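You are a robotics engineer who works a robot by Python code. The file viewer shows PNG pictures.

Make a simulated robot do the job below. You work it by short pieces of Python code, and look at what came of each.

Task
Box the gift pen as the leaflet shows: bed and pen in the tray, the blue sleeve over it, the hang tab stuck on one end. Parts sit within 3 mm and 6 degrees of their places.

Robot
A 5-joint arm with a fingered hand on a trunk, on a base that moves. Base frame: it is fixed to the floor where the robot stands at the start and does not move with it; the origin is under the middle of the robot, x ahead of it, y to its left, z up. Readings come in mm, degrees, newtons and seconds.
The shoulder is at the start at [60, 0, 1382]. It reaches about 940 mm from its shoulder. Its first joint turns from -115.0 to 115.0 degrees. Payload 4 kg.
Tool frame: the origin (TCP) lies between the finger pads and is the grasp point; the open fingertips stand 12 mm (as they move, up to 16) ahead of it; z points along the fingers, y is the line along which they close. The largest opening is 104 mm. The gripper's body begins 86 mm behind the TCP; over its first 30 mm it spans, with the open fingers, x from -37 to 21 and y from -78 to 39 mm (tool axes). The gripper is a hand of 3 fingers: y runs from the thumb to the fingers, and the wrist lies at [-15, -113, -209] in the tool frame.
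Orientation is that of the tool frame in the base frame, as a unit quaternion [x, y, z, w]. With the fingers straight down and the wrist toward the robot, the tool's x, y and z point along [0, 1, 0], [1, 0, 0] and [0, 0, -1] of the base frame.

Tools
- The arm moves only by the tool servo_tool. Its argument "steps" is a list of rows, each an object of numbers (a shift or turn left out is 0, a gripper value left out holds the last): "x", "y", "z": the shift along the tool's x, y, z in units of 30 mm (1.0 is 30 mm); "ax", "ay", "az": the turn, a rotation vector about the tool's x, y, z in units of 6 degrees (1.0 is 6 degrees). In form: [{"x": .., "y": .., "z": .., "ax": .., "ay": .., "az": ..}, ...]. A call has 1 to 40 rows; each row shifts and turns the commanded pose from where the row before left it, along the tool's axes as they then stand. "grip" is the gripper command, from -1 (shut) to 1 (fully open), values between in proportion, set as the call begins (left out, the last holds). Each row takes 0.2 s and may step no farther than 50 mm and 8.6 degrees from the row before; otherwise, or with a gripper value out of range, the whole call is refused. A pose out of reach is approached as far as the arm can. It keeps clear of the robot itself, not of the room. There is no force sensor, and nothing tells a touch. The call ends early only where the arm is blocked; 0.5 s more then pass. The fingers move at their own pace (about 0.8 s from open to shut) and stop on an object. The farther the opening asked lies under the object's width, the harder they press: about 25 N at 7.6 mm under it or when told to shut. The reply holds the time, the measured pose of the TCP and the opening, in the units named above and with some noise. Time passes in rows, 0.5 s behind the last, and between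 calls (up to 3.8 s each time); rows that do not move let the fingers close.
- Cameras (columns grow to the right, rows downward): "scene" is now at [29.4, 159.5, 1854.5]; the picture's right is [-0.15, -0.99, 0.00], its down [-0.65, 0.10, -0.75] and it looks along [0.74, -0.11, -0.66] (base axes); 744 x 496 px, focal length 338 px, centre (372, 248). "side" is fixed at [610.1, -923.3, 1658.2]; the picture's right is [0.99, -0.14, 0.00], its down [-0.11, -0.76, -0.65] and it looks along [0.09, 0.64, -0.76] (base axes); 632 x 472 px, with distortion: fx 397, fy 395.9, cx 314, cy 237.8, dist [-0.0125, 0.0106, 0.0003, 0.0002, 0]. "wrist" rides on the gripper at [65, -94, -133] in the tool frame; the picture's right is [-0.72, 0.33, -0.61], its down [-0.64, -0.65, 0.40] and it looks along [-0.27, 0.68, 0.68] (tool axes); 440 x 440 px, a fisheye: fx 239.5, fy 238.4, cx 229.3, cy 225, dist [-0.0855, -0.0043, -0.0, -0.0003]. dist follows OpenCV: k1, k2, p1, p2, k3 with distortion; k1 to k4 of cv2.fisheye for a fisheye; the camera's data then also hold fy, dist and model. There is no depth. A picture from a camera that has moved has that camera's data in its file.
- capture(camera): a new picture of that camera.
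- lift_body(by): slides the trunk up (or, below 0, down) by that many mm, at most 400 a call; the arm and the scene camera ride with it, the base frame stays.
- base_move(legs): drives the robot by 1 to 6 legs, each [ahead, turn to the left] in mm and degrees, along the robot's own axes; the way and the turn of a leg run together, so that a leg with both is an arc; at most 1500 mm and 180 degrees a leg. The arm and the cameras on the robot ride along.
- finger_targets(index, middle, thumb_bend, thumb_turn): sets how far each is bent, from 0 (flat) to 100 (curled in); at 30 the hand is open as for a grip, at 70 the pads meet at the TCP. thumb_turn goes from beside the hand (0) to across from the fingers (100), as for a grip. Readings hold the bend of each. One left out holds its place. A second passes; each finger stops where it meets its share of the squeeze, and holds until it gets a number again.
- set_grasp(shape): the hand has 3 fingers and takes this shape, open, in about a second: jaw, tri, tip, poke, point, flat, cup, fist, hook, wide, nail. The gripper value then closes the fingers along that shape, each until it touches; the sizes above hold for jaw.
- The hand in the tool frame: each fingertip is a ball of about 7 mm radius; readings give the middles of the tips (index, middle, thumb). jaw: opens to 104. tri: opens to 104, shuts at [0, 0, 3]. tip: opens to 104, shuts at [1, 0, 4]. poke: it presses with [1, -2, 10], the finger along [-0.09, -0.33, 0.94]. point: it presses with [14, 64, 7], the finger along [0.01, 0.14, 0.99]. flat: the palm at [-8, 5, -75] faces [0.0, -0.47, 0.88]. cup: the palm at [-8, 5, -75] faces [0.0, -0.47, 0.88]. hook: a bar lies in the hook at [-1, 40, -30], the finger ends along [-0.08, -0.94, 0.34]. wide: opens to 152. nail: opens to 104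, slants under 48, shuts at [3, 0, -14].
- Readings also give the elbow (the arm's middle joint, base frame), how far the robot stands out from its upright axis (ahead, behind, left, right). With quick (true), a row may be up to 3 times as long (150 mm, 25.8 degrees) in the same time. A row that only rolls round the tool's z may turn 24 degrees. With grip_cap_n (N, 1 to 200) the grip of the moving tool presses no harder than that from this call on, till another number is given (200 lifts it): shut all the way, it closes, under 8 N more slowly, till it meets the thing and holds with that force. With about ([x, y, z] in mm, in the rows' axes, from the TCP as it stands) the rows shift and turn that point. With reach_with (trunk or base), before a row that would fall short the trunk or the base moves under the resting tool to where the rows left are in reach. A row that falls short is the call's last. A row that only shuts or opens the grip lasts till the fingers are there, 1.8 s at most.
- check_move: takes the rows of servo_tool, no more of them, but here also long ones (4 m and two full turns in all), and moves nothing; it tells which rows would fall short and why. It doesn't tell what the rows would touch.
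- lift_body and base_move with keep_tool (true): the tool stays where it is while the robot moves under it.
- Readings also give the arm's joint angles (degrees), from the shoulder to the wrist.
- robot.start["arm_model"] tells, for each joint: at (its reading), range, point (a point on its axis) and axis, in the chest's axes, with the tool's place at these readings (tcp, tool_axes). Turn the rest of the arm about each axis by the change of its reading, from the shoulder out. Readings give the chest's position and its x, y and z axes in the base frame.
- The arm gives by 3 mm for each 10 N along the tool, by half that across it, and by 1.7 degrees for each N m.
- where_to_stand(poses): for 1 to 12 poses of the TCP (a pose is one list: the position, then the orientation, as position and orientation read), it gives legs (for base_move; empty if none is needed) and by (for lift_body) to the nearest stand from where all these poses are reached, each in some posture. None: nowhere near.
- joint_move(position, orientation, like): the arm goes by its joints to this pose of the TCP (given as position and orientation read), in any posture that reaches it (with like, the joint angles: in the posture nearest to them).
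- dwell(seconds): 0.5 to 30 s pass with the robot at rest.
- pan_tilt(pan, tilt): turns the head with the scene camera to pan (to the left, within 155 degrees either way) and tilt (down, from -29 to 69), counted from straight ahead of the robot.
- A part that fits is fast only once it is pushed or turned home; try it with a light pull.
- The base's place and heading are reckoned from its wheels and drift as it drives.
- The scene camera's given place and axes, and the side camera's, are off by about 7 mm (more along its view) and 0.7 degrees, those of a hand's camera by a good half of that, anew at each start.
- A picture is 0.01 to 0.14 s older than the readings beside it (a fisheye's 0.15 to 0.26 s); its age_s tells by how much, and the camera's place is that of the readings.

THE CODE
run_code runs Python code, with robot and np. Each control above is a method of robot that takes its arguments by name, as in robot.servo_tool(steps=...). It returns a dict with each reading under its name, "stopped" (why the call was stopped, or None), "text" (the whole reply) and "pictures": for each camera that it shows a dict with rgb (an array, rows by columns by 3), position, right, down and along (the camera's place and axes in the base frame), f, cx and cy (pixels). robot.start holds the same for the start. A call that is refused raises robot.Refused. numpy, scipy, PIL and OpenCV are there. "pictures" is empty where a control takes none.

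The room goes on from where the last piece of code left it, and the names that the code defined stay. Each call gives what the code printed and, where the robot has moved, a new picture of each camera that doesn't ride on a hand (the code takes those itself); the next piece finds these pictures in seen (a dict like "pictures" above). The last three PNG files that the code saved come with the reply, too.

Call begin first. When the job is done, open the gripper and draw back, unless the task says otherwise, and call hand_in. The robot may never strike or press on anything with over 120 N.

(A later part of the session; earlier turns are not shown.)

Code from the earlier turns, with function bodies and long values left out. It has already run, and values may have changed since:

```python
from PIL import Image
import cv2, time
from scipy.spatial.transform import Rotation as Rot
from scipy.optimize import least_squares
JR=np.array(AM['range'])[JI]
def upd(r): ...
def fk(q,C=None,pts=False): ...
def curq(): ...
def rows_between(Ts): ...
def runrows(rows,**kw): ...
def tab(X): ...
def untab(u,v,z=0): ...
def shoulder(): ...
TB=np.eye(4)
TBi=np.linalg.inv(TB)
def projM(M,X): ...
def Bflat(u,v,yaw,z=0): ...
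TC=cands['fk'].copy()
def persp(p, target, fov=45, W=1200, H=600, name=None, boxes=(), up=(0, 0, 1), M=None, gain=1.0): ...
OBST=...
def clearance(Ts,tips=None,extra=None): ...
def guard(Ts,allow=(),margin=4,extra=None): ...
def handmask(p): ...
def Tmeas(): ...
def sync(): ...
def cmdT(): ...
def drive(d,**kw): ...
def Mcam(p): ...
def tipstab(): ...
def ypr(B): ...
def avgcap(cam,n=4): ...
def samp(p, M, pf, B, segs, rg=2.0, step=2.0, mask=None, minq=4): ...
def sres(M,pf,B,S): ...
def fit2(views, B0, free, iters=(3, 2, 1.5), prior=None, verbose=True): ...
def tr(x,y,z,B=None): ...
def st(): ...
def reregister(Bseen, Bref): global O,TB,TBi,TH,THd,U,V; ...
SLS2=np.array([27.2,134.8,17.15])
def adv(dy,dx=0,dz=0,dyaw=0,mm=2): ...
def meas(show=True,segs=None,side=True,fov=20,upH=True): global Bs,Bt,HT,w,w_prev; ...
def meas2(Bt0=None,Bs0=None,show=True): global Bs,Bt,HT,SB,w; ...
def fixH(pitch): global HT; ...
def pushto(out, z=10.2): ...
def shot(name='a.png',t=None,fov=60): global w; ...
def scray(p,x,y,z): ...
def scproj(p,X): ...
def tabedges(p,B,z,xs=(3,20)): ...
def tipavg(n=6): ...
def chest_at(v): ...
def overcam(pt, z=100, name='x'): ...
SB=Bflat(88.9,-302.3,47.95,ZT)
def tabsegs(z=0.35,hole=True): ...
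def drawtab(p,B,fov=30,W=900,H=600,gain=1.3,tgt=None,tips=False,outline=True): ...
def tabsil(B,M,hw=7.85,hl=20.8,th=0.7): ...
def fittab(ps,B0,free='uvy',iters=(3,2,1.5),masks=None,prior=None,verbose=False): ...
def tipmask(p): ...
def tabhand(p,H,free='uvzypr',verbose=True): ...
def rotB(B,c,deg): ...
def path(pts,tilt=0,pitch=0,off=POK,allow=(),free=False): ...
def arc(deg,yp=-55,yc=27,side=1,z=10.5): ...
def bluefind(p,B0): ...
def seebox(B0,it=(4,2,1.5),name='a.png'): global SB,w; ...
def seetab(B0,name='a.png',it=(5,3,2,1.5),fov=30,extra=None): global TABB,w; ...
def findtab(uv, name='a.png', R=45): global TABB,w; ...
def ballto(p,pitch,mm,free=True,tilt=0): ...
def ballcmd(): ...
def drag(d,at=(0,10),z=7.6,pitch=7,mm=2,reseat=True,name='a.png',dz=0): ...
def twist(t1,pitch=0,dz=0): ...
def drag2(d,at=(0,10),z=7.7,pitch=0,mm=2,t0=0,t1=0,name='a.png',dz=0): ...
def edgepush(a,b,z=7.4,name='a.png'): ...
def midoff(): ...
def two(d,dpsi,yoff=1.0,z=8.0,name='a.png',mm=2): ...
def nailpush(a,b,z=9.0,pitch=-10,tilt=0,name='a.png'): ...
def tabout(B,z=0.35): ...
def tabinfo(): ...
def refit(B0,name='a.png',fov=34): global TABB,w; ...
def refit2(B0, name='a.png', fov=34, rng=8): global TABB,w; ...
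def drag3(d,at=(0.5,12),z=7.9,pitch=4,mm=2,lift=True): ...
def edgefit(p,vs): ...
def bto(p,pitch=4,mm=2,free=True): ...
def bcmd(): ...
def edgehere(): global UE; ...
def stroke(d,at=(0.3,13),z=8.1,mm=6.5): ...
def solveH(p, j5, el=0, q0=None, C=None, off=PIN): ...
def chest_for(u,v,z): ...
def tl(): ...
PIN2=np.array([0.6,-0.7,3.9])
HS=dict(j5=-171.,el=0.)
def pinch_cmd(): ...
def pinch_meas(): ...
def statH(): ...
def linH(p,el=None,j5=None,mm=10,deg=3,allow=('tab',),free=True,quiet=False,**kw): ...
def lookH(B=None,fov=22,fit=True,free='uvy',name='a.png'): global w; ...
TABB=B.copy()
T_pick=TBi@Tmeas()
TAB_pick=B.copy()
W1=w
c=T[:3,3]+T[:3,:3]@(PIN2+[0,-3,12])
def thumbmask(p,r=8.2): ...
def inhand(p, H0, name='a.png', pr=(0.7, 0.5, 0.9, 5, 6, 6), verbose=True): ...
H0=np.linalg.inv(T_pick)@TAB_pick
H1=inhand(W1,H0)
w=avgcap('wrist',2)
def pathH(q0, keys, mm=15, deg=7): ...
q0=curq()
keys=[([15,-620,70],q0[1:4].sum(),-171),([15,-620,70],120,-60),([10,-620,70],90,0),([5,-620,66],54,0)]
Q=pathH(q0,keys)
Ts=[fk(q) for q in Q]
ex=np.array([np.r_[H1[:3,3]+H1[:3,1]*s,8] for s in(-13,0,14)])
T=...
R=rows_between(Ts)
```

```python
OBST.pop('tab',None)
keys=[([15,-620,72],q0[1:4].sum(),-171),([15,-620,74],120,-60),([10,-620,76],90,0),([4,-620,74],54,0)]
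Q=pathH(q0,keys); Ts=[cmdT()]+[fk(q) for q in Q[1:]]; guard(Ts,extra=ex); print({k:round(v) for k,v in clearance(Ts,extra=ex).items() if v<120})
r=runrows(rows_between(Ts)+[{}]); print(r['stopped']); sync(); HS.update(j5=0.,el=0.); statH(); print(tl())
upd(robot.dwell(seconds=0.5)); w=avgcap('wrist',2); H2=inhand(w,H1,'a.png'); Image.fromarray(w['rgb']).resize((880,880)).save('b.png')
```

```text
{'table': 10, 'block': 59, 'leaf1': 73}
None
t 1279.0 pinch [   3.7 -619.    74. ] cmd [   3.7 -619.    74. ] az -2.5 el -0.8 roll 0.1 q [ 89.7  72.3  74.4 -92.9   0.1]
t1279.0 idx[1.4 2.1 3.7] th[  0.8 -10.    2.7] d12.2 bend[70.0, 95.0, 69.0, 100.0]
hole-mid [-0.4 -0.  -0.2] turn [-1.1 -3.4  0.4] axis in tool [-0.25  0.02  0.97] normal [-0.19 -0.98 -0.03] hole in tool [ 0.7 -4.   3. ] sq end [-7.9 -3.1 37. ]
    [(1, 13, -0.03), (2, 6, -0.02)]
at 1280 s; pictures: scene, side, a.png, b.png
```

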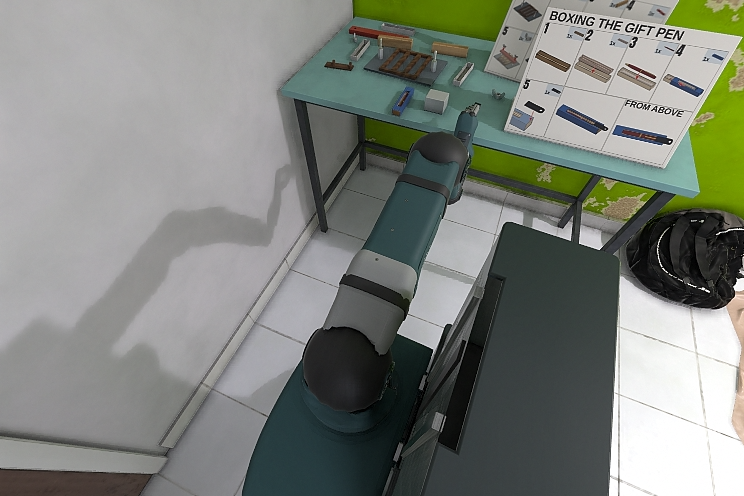

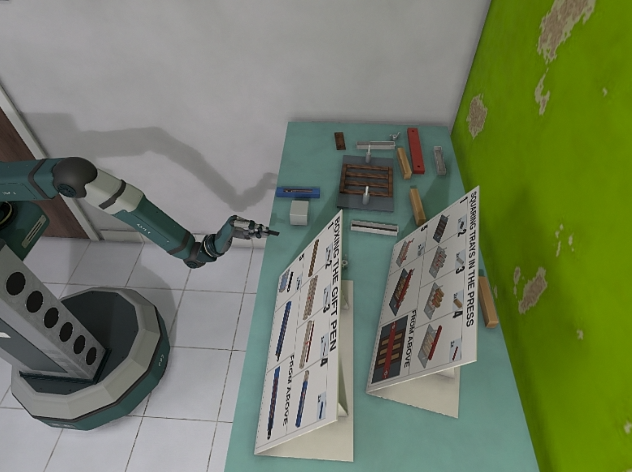

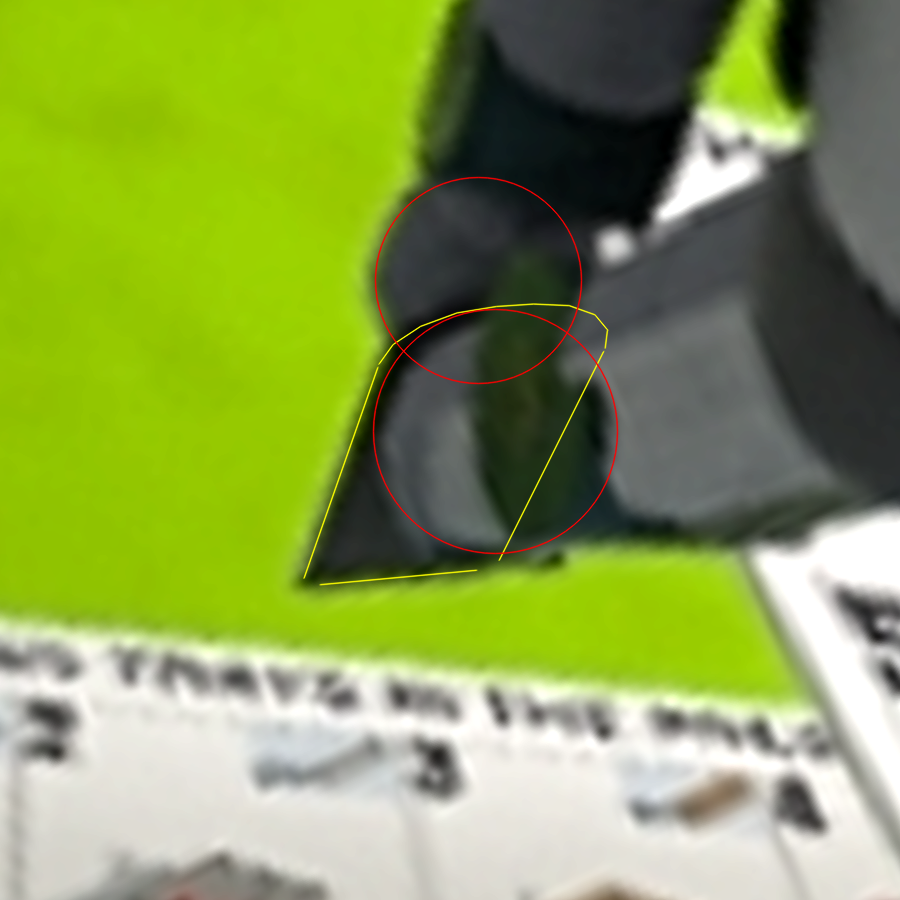

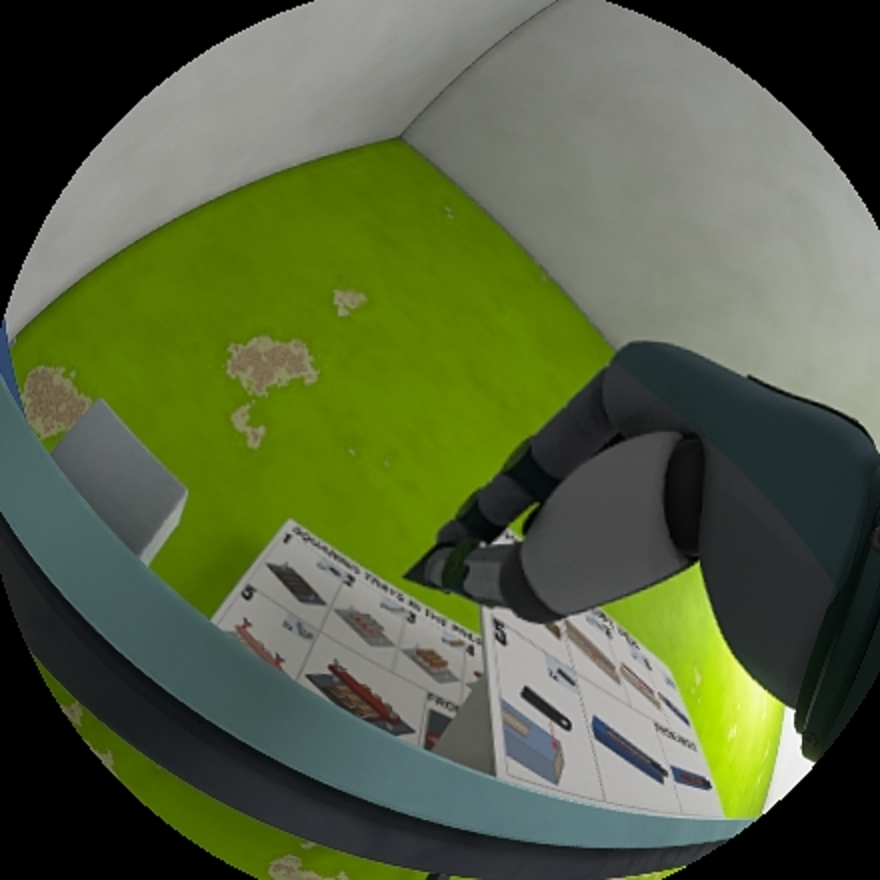

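```python
FL=np.diag([-1,1,-1,1.]); FL[2,3]=0.7   # the same tab, named with its other face up
HT=H1@FL; hl=np.array([0,-14.3,.35])
def tabgoal(SBx,extra=0.):
    G=SBx.copy(); G[:3,3]=tr(0,-45.1-20.8+extra,SLS2[2],SBx); return G
G=tabgoal(SB,1.0); print(SB[:3,3],G[:3,3],tr(*hl,G))
def solve_tab(G,H,C=None,q0=None,pitch=0):
    q0=curq() if q0 is None else q0; Gb=TB@G
    def f(q):
        B=fk(q,C)@H; return np.r_[(B@np.r_[hl,1])[:3]-(Gb@np.r_[hl,1])[:3],5*(np.degrees(np.arcsin(B[2,1]))-pitch),5*np.degrees(np.arcsin(B[2,0]))]
    s=least_squares(f,np.clip(q0,JR[:,0]+.1,JR[:,1]-.1),bounds=(JR[:,0],JR[:,1])); B=TBi@fk(s.x,C)@H; return s.x,np.linalg.norm(f(s.x)),ypr(B)[0]-ypr(G)[0]
for v in (-680,-640,-600,-560,-520,-480):
    C=chest_at(v); q,e,dy=solve_tab(G,HT,C); T=TBi@fk(q,C); print(v,q.round(1),round(e,2),'yaw err',dy.round(1),'tool az',np.degrees(np.arctan2(T[1,2],T[0,2])).round(1),'el',np.degrees(np.arcsin(T[2,2])).round(1))
```

```text
[  66.47 -397.36    0.8 ] [   1.57 -397.58   17.95] [ -12.73 -397.63   18.3 ]
-680 [ 68.3  89.6  48.  -86.4   9.1] 0.0 yaw err 10.0 tool az 24.2 el 2.1
-640 [ 71.   86.7  54.7 -90.2   9.2] 0.0 yaw err 7.4 tool az 21.6 el 2.1
-600 [ 73.7  84.6  59.9 -93.2   9.2] 0.0 yaw err 4.6 tool az 18.8 el 2.1
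-560 [ 76.6  82.9  63.9 -95.6   9.2] 0.0 yaw err 1.8 tool az 16.0 el 2.1
-520 [ 79.5  81.7  67.  -97.4   9.2] 0.0 yaw err -1.2 tool az 13.1 el 2.1
-480 [ 82.5  80.8  69.3 -98.9   9.2] 0.0 yaw err -4.1 tool az 10.1 el 2.1
at 1280 s; pictures: none, as the robot has not moved
```

```python
linH([-4,-619,74],el=0,mm=5)
drive(65); statH()
linH([-6,-470,66],el=1,j5=5,mm=15); linH([-12,-398,56],el=2,j5=9,mm=12)
upd(robot.dwell(seconds=0.5)); w=avgcap('wrist',2); print(tl()); H2=inhand(w,H1,None); W2=w
Image.fromarray(w['rgb']).resize((880,880)).save('b.png')
im=persp(w,np.array([-5,-398,35.]),40,1000,1000,boxes=[(SB,SLS2)],gain=1.5); Image.fromarray(im).save('a.png')
```

```text
t 1280.2 pinch [  -3.5 -619.1   74.3] cmd [  -3.8 -619.1   74.2] az -2.8 el -0.2 roll -0.1 q [ 89.7  71.8  76.1 -94.7  -0.1]
base tab [-770.59 -597.14] hd 87.27931269404257 shoulder [-766.92 -535.25  171.18] tcp [  -4.67 -554.95   74.7 ]
t 1281.9 pinch [   0.1 -554.6   73.9] cmd [   0.1 -554.6   73.9] az -2.7 el -0.1 roll -0.1 q [ 89.7  71.8  76.1 -94.8  -0.1]
t 1283.6 pinch [  -5.3 -470.    66. ] cmd [  -5.6 -470.    66. ] az 6.6 el 0.8 roll 4.0 q [ 83.6  73.6  74.8 -96.1   5.1]
t 1285.5 pinch [ -11.9 -397.    55.9] cmd [ -12.  -397.7   56. ] az 14.2 el 2.1 roll 7.0 q [ 78.3  76.5  71.2 -96.5   9. ]
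t1286.0 idx[1.4 2.1 3.7] th[  0.8 -10.    2.7] d12.2 bend[70.0, 95.0, 69.0, 100.0]
hole-mid [-0.4 -0.  -0.2] turn [-1.1 -2.9  0.2] axis in tool [-0.25  0.01  0.97] normal [-0.18 -0.98 -0.03] hole in tool [ 0.7 -4.   3. ] sq end [-7.9 -3.1 37. ]
    [(1, 16, 0.02), (2, 6, 0.02)]
at 1286 s; pictures: scene, side, b.png, a.png
```

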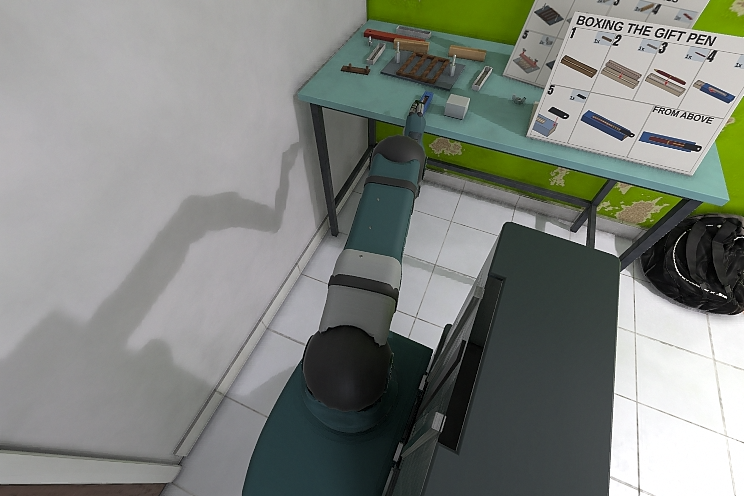

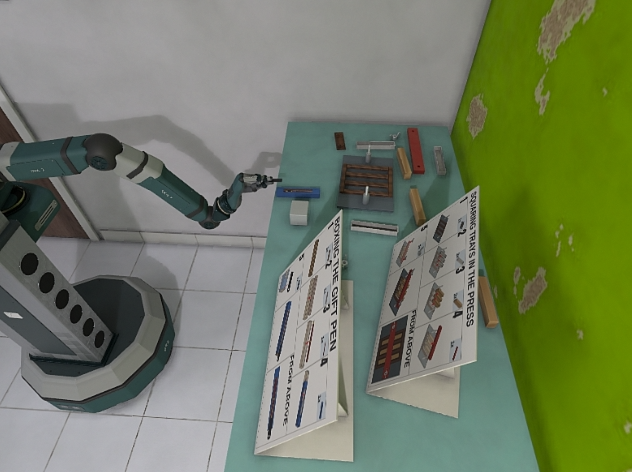

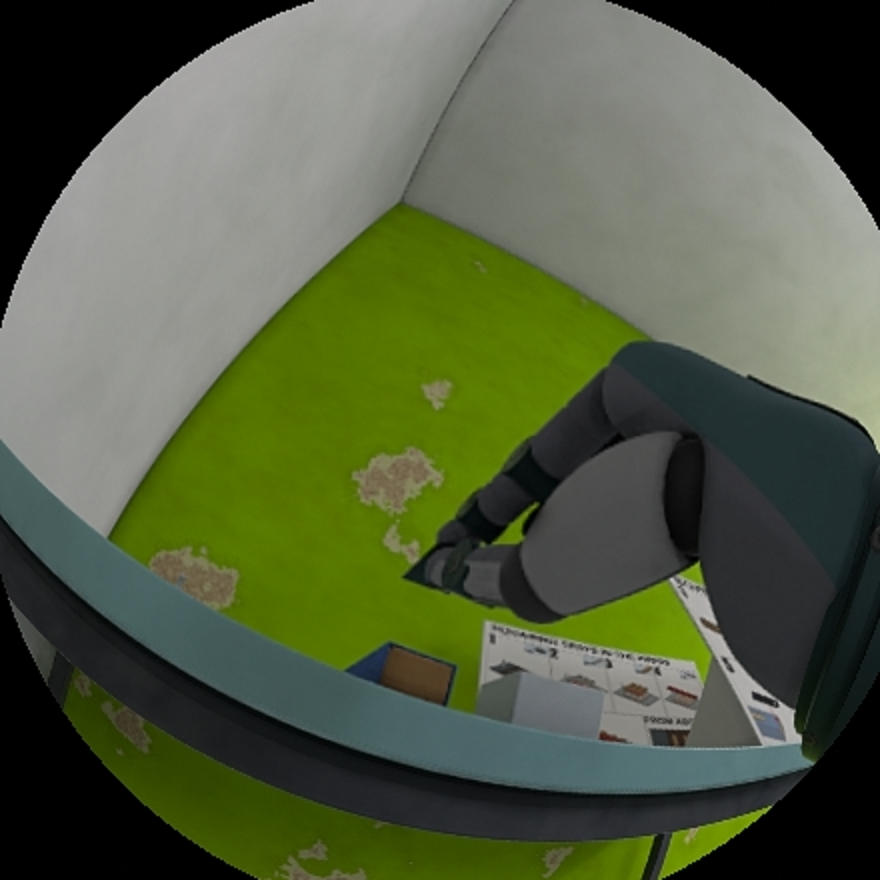

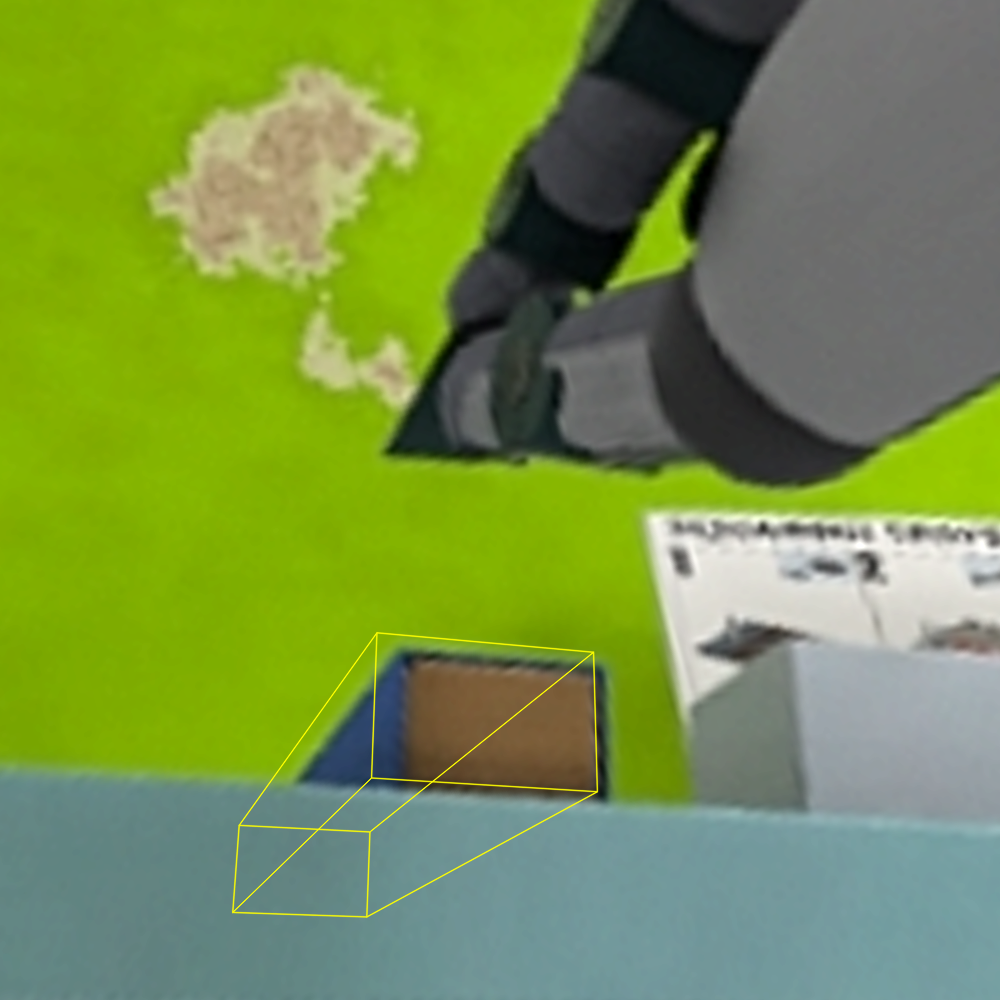

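```python
VB=[W2]
for p in ([-14,-345,56],[-10,-450,56],[-8,-505,56]):
    linH(p,mm=15,quiet=True); upd(robot.dwell(seconds=0.5)); VB.append(avgcap('wrist',2))
Image.fromarray(np.vstack([np.hstack([persp(p,np.array([0,-398,12.]),26,700,500,boxes=[(SB,SLS2)],gain=1.5) for p in VB[i:i+2]]) for i in (0,2)])).save('a.png')
```

```text
at 1292 s; pictures: scene, side, a.png
```

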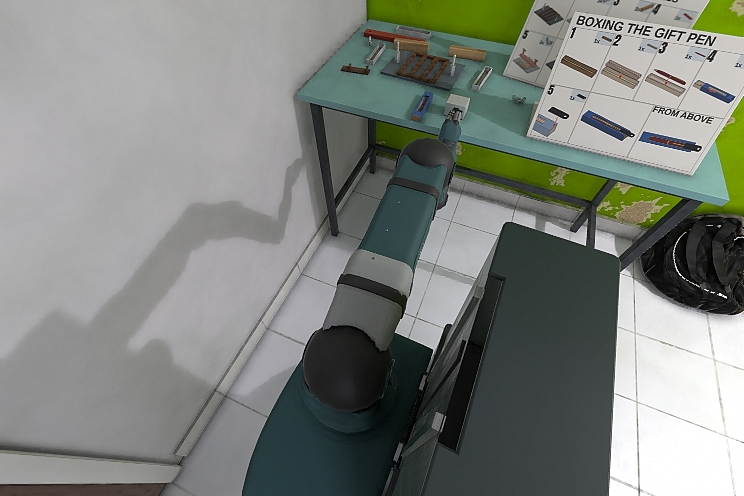

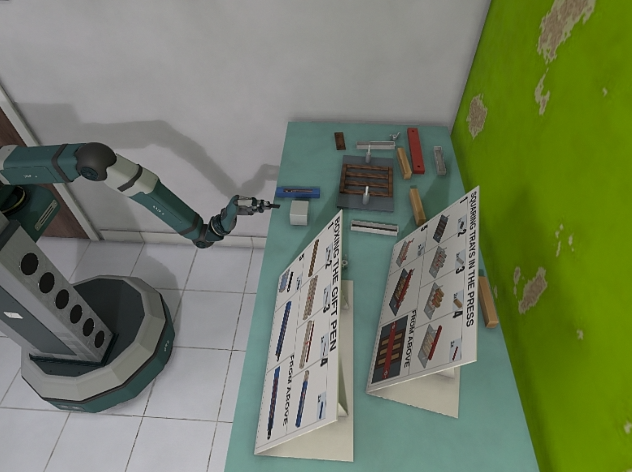

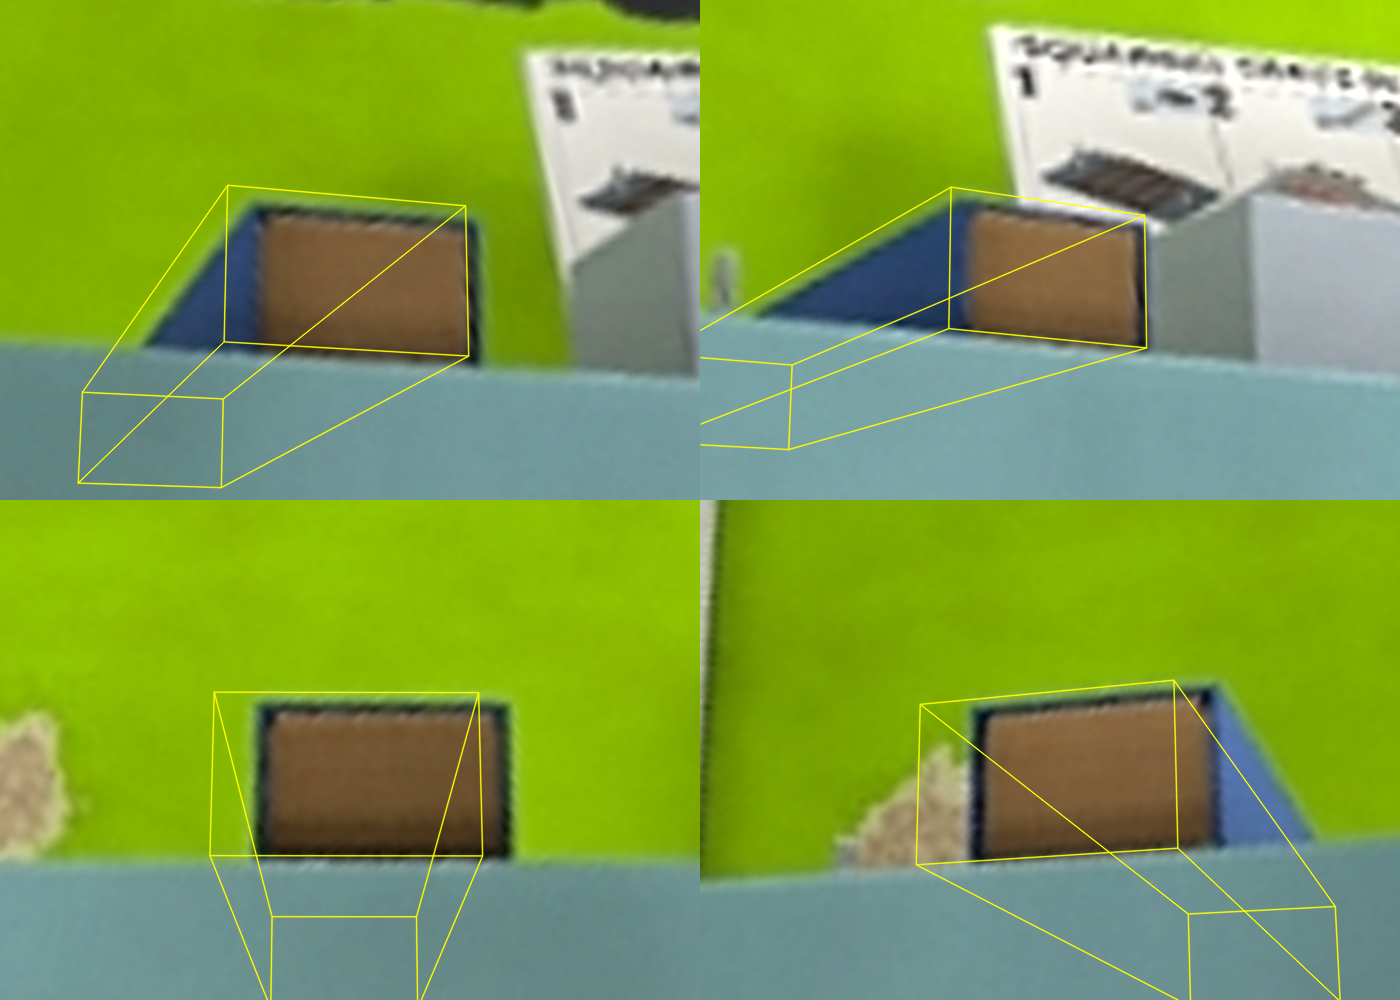

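```python
def endsegs(B,M,sh=0.):
    c=(np.linalg.inv(B)@M[:,3])[:3]; hw=SLS2[0]/2-sh; y=-SLS2[1]/2; h=SLS2[2]-sh; S=[]
    S.append(((-hw+1.5,y,h),(hw-1.5,y,h),'l',(0,0,1),1))
    for s in(-1,1):
        if c[0]*s<hw-2: S.append(((s*hw,y,5),(s*hw,y,h-1.5),'l',(s,0,0),1))
        elif c[0]*s>hw+15: S.append(((s*hw,y+2,h),(s*hw,y+30,h),'l',(0,0,1),1))
    return S
def fitend(ps,B0,free='uvz',iters=(7,4,2,1.5),sh=0.3,prior=None,name='a.png',masks=None):
    B=fit2([(p,Mcam(p),projM,endsegs(B0,Mcam(p),sh),handmask(p) if masks is None else masks[i],.4) for i,p in enumerate(ps)],B0,free,iters=iters,prior=prior)
    if name:
        ims=[persp(p,tr(0,-67,11,B),26,700,500,boxes=[(B,SLS2)],gain=1.5) for p in ps]
        Image.fromarray(np.vstack([np.hstack(ims[i:i+2]) for i in (0,2)]) if len(ims)==4 else np.hstack(ims[:2])).save(name)
    return B
B0=SB.copy(); B0[:3,3]+=[3,-3.5,0]
for sh in (0,0.4,0.8): Bx=fitend(VB,B0,'uvz',sh=sh,name=None)
for p in VB: fitend([p],Bx,'uv',sh=0.4,name=None,iters=(2,1.5))
Bx=fitend(VB,B0,'uvz',sh=0.4)
```

```text
fit [  71.88 -401.38    1.28] ypr [-89.8   0.    0. ]
     [(0, 12, -0.64), (1, 14, 0.43), (2, 5, 0.68)]
     [(0, 12, 0.03), (1, 14, 0.1), (2, 5, 0.39)]
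     [(0, 12, 0.17), (1, 5, -0.12), (2, 5, 0.49)]
     [(0, 12, 0.53), (1, 5, 0.17)]
fit [  71.37 -401.18    1.63] ypr [-89.8   0.    0. ]
     [(0, 11, -0.69), (1, 14, 0.17), (2, 5, 0.15)]
     [(0, 11, -0.07), (1, 14, -0.09), (2, 5, 0.11)]
     [(0, 11, 0.06), (1, 5, 0.17), (2, 5, -0.29)]
     [(0, 11, 0.4), (1, 5, 0.2)]
fit [  70.58 -400.82    1.84] ypr [-89.8   0.    0. ]
     [(0, 11, -0.79), (1, 14, -0.0), (2, 4, -0.41)]
     [(0, 11, -0.12), (1, 14, -0.28), (2, 4, -0.16)]
     [(0, 11, -0.07), (1, 4, 0.05), (2, 2, -1.24)]
     [(0, 11, 0.28), (1, 4, -0.15), (2, 4, -0.46)]
fit [  73.6  -401.59    1.84] ypr [-89.8   0.    0. ]
     [(0, 11, -0.11), (1, 14, -0.13), (2, 5, -0.41)]
fit [  72.14 -401.43    1.84] ypr [-89.8   0.    0. ]
     [(0, 11, -0.05), (1, 14, -0.04), (2, 5, -0.12)]
fit [  71.76 -401.27    1.84] ypr [-89.8   0.    0. ]
     [(0, 11, -0.06), (1, 5, 0.35), (2, 5, -0.2)]
fit [  71.19 -401.08    1.84] ypr [-89.8   0.    0. ]
     [(0, 11, 0.01), (1, 5, 0.01), (2, 1, -1.24)]
fit [  71.37 -401.18    1.63] ypr [-89.8   0.    0. ]
     [(0, 11, -0.69), (1, 14, 0.17), (2, 5, 0.15)]
     [(0, 11, -0.07), (1, 14, -0.09), (2, 5, 0.11)]
     [(0, 11, 0.06), (1, 5, 0.17), (2, 5, -0.29)]
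     [(0, 11, 0.4), (1, 5, 0.2)]
at 1292 s; pictures: a.png
```

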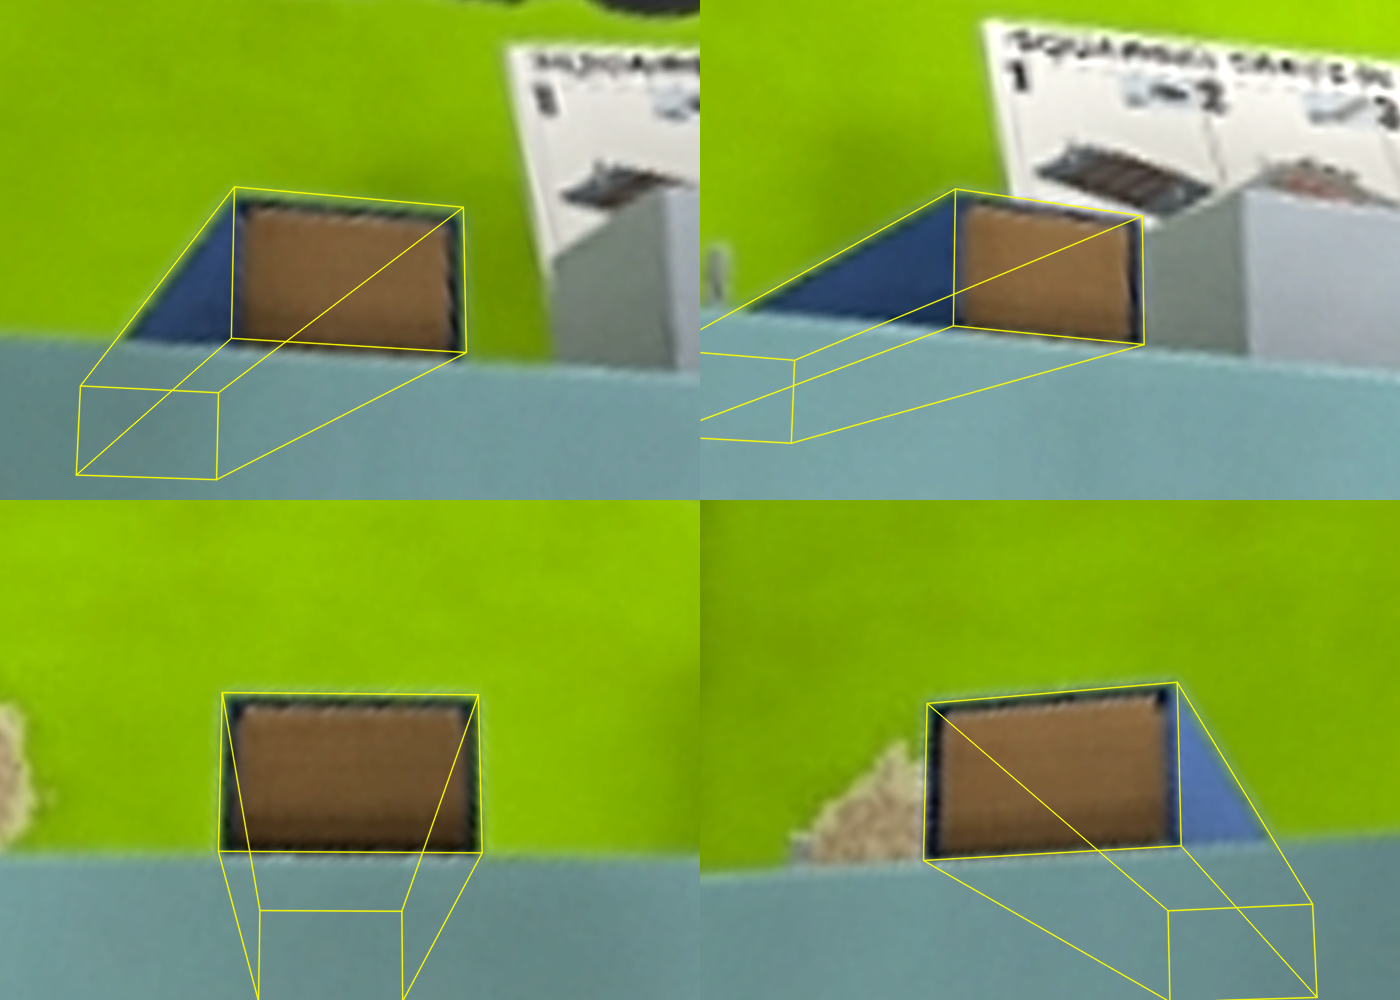

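```python
Bseen=Bflat(0,0,-90.4,1.3); Bseen[:3,3]=0; Bseen[:3,3]=tr(0,-67.4,0,Bx)-Bseen[:3,:3]@[0,-67.4,0]; Bseen[2,3]=1.4
reregister(Bseen,SB); sync(); statH(); print(tab(shoulder()))
Hm=H1.copy(); Hm[:3,:3]=Rot.from_matrix([H1[:3,:3],H2[:3,:3]]).mean([2,1]).as_matrix(); Hm[:3,3]=np.array([0.75,-4,3.0])-Hm[:3,:3]@hl; HT=Hm@FL
def gotab(G,pitch=-1.5,mm=4,allow=('sleeve',),free=True):
    q,e,dy=solve_tab(G,HT,pitch=pitch); assert e<.1; F=TBi@fk(q); p=F[:3,3]+F[:3,:3]@PIN2
    linH(p,el=np.degrees(np.arcsin(F[2,2])),j5=q[4],mm=mm,allow=allow,free=free)
    B=TBi@Tmeas()@HT; print('held tab: hole in sleeve',((tr(*hl,B)-SB[:3,3])@SB[:3,:3]).round(1),'sq end',((tr(0,20.8,0,B)-SB[:3,3])@SB[:3,:3]).round(1),'ypr',(ypr(B)-ypr(SB)).round(1))
def Gup(dz,extra=1.3,dx=0):
    G=tabgoal(SB,extra); G[:3,3]+=SB[:3,0]*dx+[0,0,dz]; return G
linH([-14,-398,56],mm=15,quiet=True)
gotab(Gup(16),mm=5,allow=('sleeve','table')); print(clearance([Tmeas()]))
upd(robot.dwell(seconds=0.5)); w=avgcap('wrist',2); print(tl()); H3=inhand(w,H1,None)
Bx=fitend([w],SB,'uv',sh=0.4,name=None,iters=(2,1.5),masks=[thumbmask(w,10)])
def drawboth(w,B,fov=26,W=1000,H=900,tgt=None,gain=1.6):
    im=persp(w,tr(0,-67,18,SB) if tgt is None else tgt,fov,W,H,boxes=[(SB,SLS2)],gain=gain)
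    c=persp.pj(tabout(B)); cv2.polylines(im,[(c*16).astype(np.int32)],False,(255,0,0),1,cv2.LINE_AA,4); return im
Image.fromarray(drawboth(w,TBi@w['Tm']@HT)).save('a.png')
```

```text
frame moved [ 4.9  -4.53  0.6 ] -0.5967794853069464
t 1292.1 pinch [ -10.9 -501.1   55.7] cmd [ -10.9 -501.1   55.7] az 6.7 el 1.9 roll 7.0 q [ 86.4  75.5  73.5 -97.6   9. ]
[-770.4  -539.86  170.6 ]
t 1295.1 pinch [ -12.  -398.7   37.4] cmd [ -11.6 -398.2   37.5] az 15.2 el 0.5 roll 8.4 q [ 78.8  78.6  69.3 -95.   10.5]
held tab: hole in sleeve [  0.7 -79.5  33.4] sq end [  0.2 -44.4  32.1] ypr [ 0.9 -1.4 -0.2]
{'table': 19.681417155282293, 'block': 90.40078805622903, 'plate': 194.67715568346685, 'post1': 316.9299018821973, 'post2': 264.4694774191638, 'pen': 293.6267149345661, 'gray1': 342.9079925651882, 'gray2': 260.3911169219375, 'wood1': 402.97261919414206, 'wood2': 408.7614603078814, 'red': 451.6278197340197, 'wall': 356.8534551060761, 'backwall': 605.0652836787324, 'leaf1': 286.2823022279425, 'leaf2': 397.7938956849757, 'gray3': 522.4438061692041, 'sleeve': 8.051827021696152, 'nut': 318.6824842981656}
t1295.6 idx[1.4 2.1 3.7] th[  0.8 -10.    2.7] d12.2 bend[70.0, 95.0, 69.0, 100.0]
hole-mid [-0.4 -0.1 -0.2] turn [-1.1 -3.   0.4] axis in tool [-0.25  0.02  0.97] normal [-0.18 -0.98 -0.03] hole in tool [ 0.7 -4.   3. ] sq end [-8.  -3.1 37. ]
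    [(1, 13, -0.0), (2, 6, 0.02)]
fit [  66.2  -397.63    0.8 ] ypr [-89.8   0.    0. ]
     [(0, 11, -0.03), (1, 14, -0.1), (2, 5, -0.06)]
at 1296 s; pictures: scene, side, a.png
```

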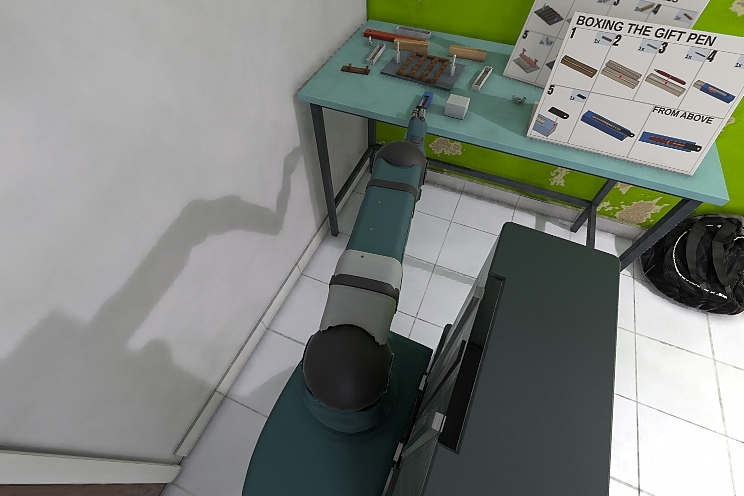

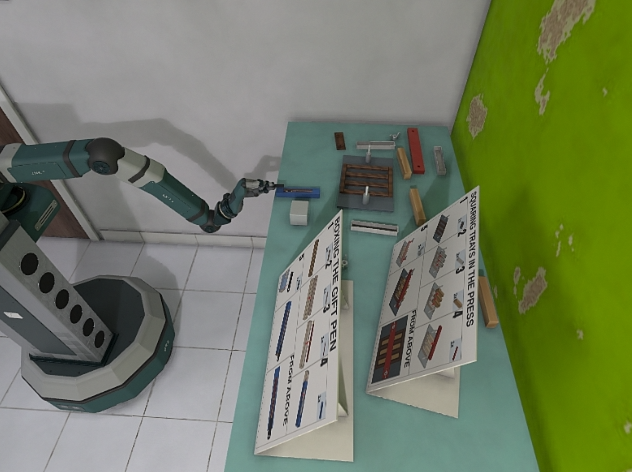

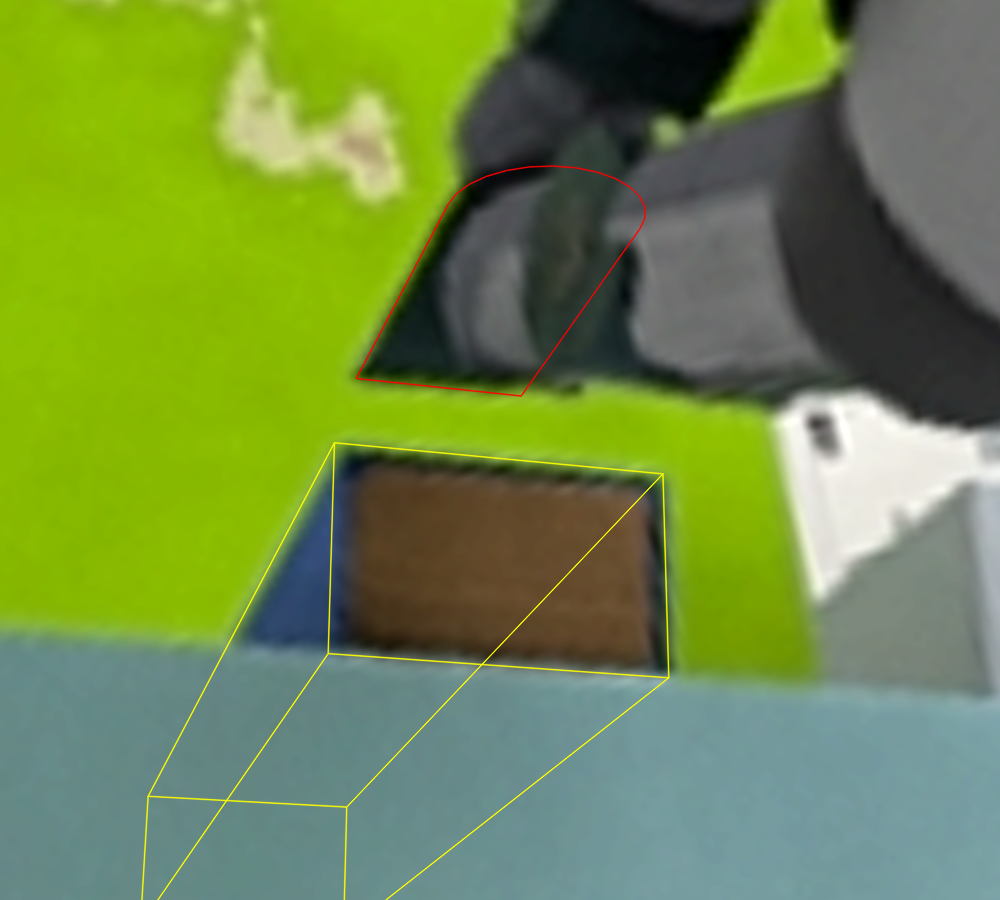

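```python
gotab(Gup(5),mm=3,allow=('sleeve','table'))
upd(robot.dwell(seconds=0.5)); w=avgcap('wrist',2); i1=drawboth(w,TBi@w['Tm']@HT,22,800,800)
gotab(Gup(1.0),mm=1.5,allow=('sleeve','table'),free=False)
upd(robot.dwell(seconds=0.5)); w=avgcap('wrist',2); print(tl()); i2=drawboth(w,TBi@w['Tm']@HT,22,800,800)
Bx=fitend([w],SB,'uv',sh=0.4,name=None,iters=(2,1.5),masks=[thumbmask(w,10)])
Image.fromarray(np.hstack([i1,i2])).save('a.png')
```

```text
t 1296.8 pinch [ -11.9 -398.    27.1] cmd [ -11.5 -398.    26.7] az 15.2 el 0.6 roll 8.4 q [ 78.8  80.3  67.6 -95.   10.5]
held tab: hole in sleeve [  0.  -79.3  23.1] sq end [ -0.6 -44.2  21.9] ypr [ 1.  -1.4 -0.2]
t 1298.2 pinch [ -11.7 -398.3   21.8] cmd [ -11.4 -398.    22.5] az 15.2 el 0.6 roll 8.4 q [ 78.8  81.1  66.9 -95.1  10.5]
held tab: hole in sleeve [  0.3 -79.1  17.7] sq end [ -0.3 -44.1  16.6] ypr [ 1.  -1.4 -0.2]
t1298.7 idx[1.4 2.1 3.7] th[  0.8 -10.    2.7] d12.2 bend[70.0, 95.0, 69.0, 100.0]
fit [  66.81 -397.71    0.8 ] ypr [-89.8   0.    0. ]
     [(0, 2, -0.1), (1, 14, -0.04), (2, 1, -0.24)]
at 1299 s; pictures: scene, side, a.png
```

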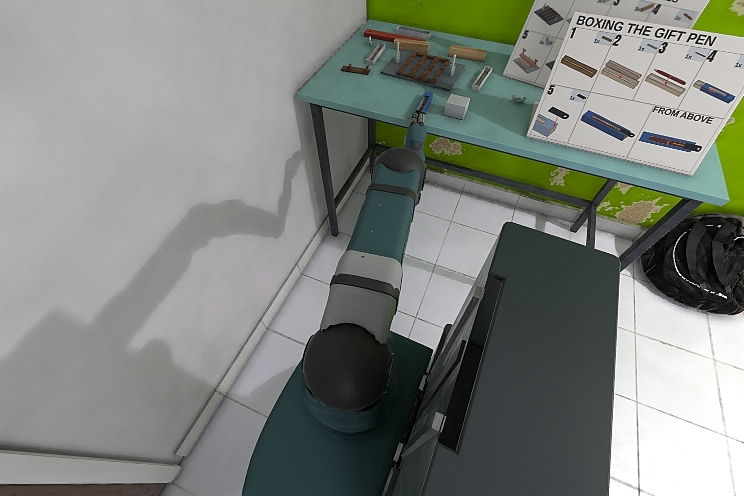

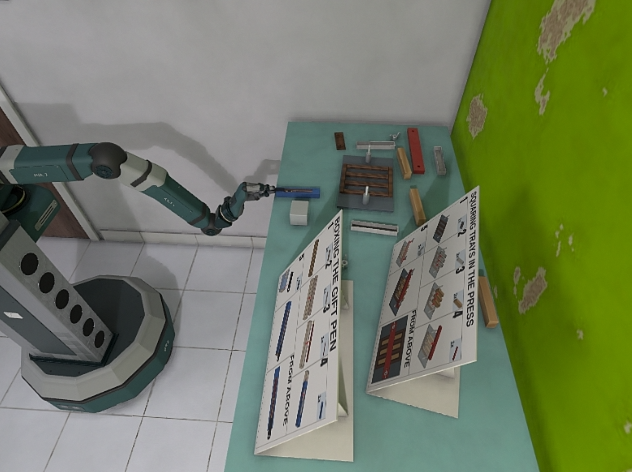

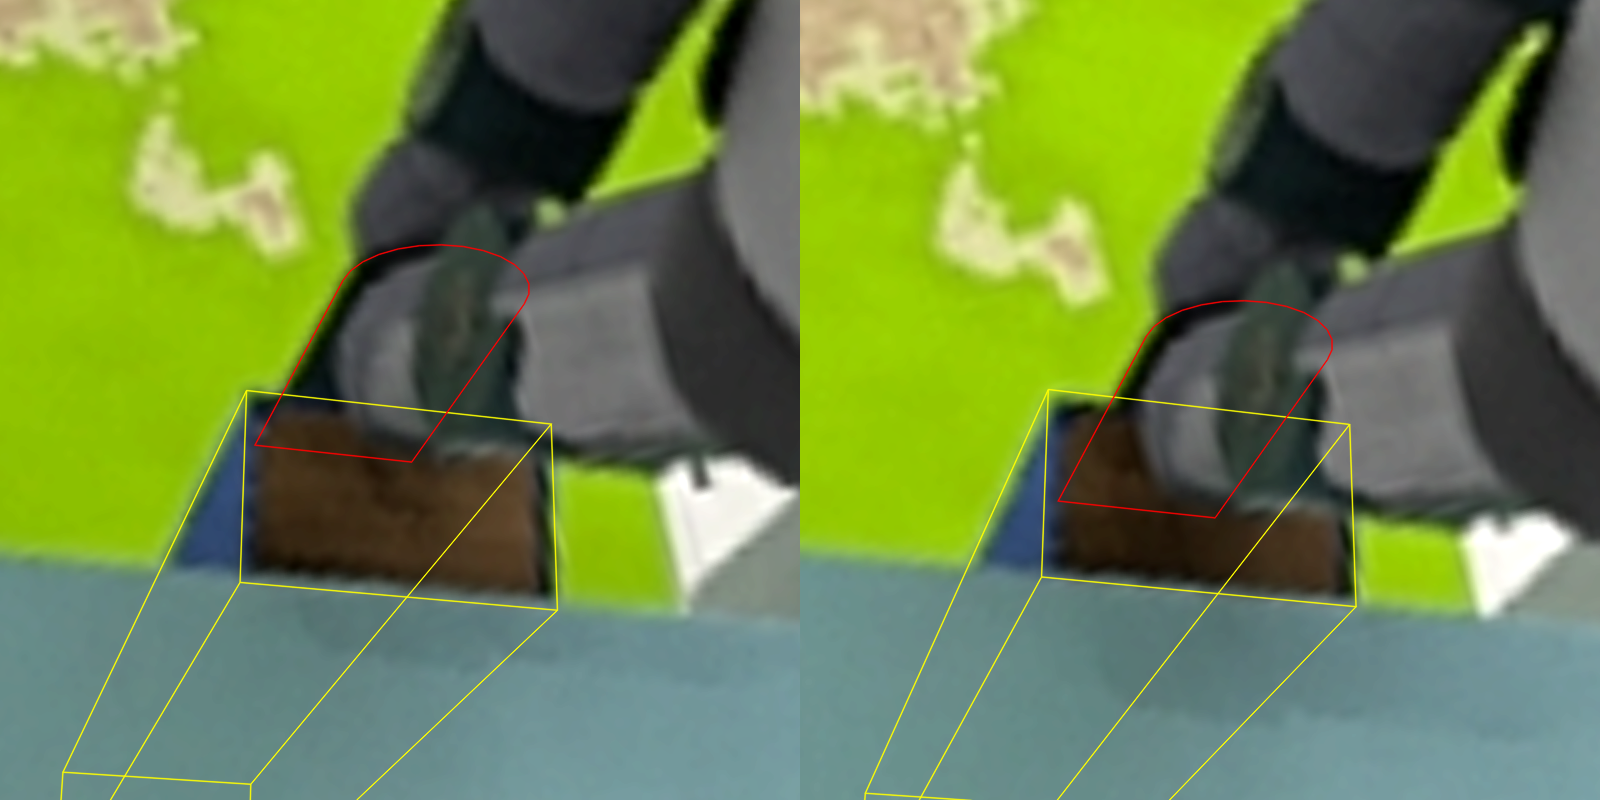

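```python
TAB_rel=TBi@Tmeas()@HT; Gf=tabgoal(SB,1.1)
upd(robot.servo_tool(steps=[{}]*3,grip=-0.86,grip_cap_n=2)); print(tl())
upd(robot.dwell(seconds=0.5)); w=avgcap('wrist',2); print(tl(),tipstab()[[0,2]].round(1)); i1=drawboth(w,Gf,22,800,800); i2=persp(w,tr(0,-67,18,SB),22,800,800,gain=2.2)
Image.fromarray(np.hstack([i1,i2])).save('a.png')
```

```text
t1300.1 idx[ 1.7 11.3  4.3] th[  0.5 -12.    3.5] d23.3 bend[66.0, 93.0, 66.0, 100.0]
t1300.7 idx[ 1.7 11.3  4.3] th[  0.5 -12.    3.5] d23.3 bend[66.0, 93.0, 66.0, 100.0] [[ -11.3 -398.9   33.9]
 [ -12.4 -396.9   10.7]]
at 1301 s; pictures: scene, side, a.png
```

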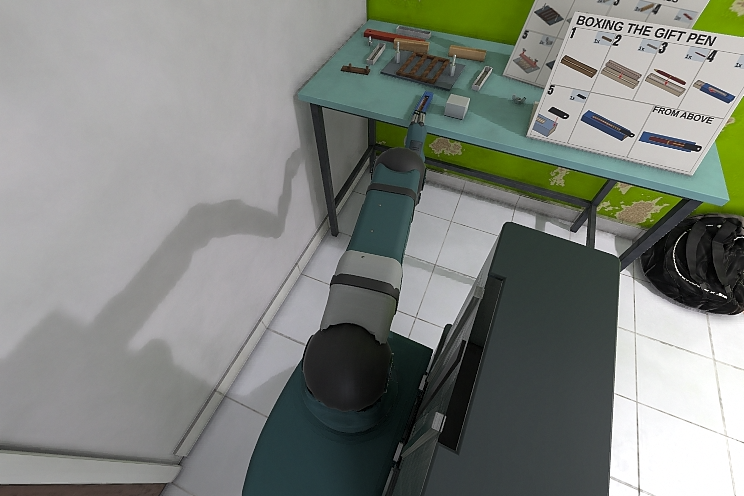

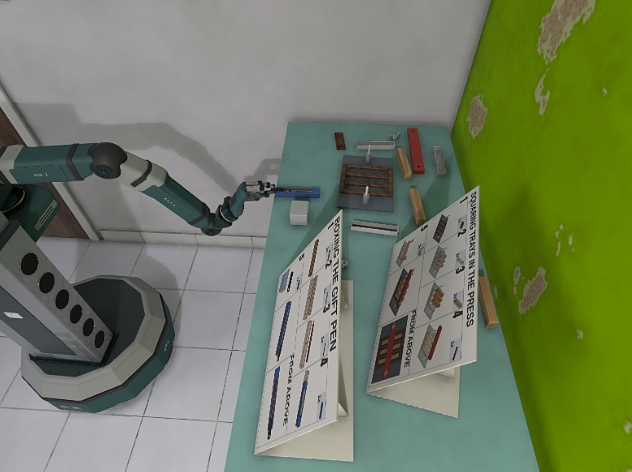

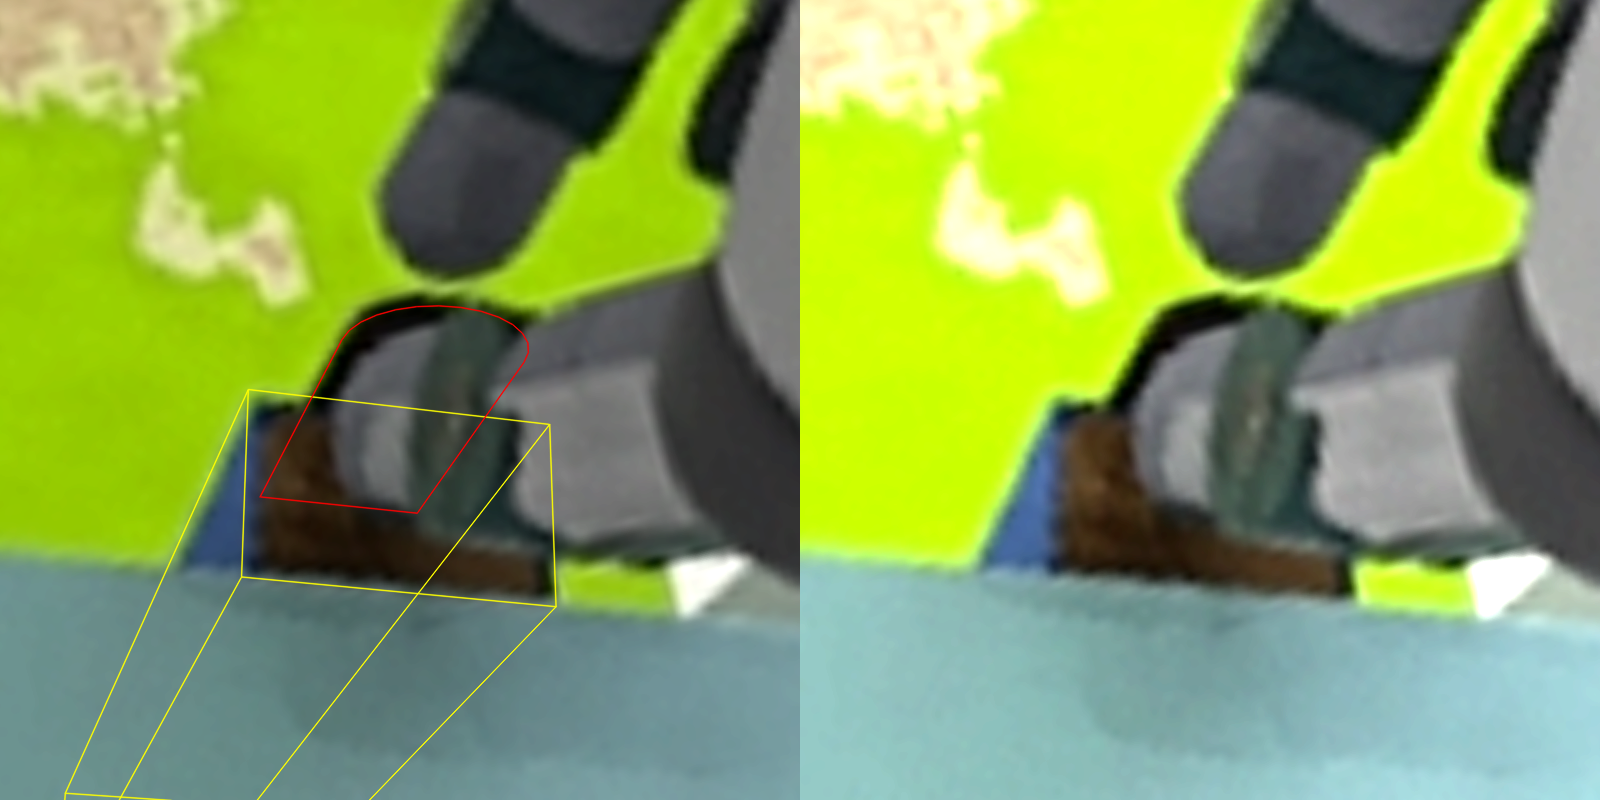

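```python
upd(robot.servo_tool(steps=[{}]*3,grip=-0.76,grip_cap_n=2)); print(tl())
upd(robot.dwell(seconds=0.5)); w=avgcap('wrist',2); print(tl(),tipstab()[[0,2]].round(1)); i1=drawboth(w,Gf,22,800,800); i2=persp(w,tr(0,-67,18,SB),22,800,800,gain=2.2)
Image.fromarray(np.hstack([i1,i2])).save('a.png')
```

```text
t1301.9 idx[ 1.  14.3  4. ] th[  0.3 -14.6   2.8] d28.9 bend[65.0, 93.0, 65.0, 100.0]
t1302.4 idx[ 1.  14.3  4. ] th[  0.3 -14.6   2.8] d28.9 bend[65.0, 93.0, 65.0, 100.0] [[ -11.3 -400.1   36.8]
 [ -13.1 -396.9    8.1]]
at 1302 s; pictures: scene, side, a.png
```

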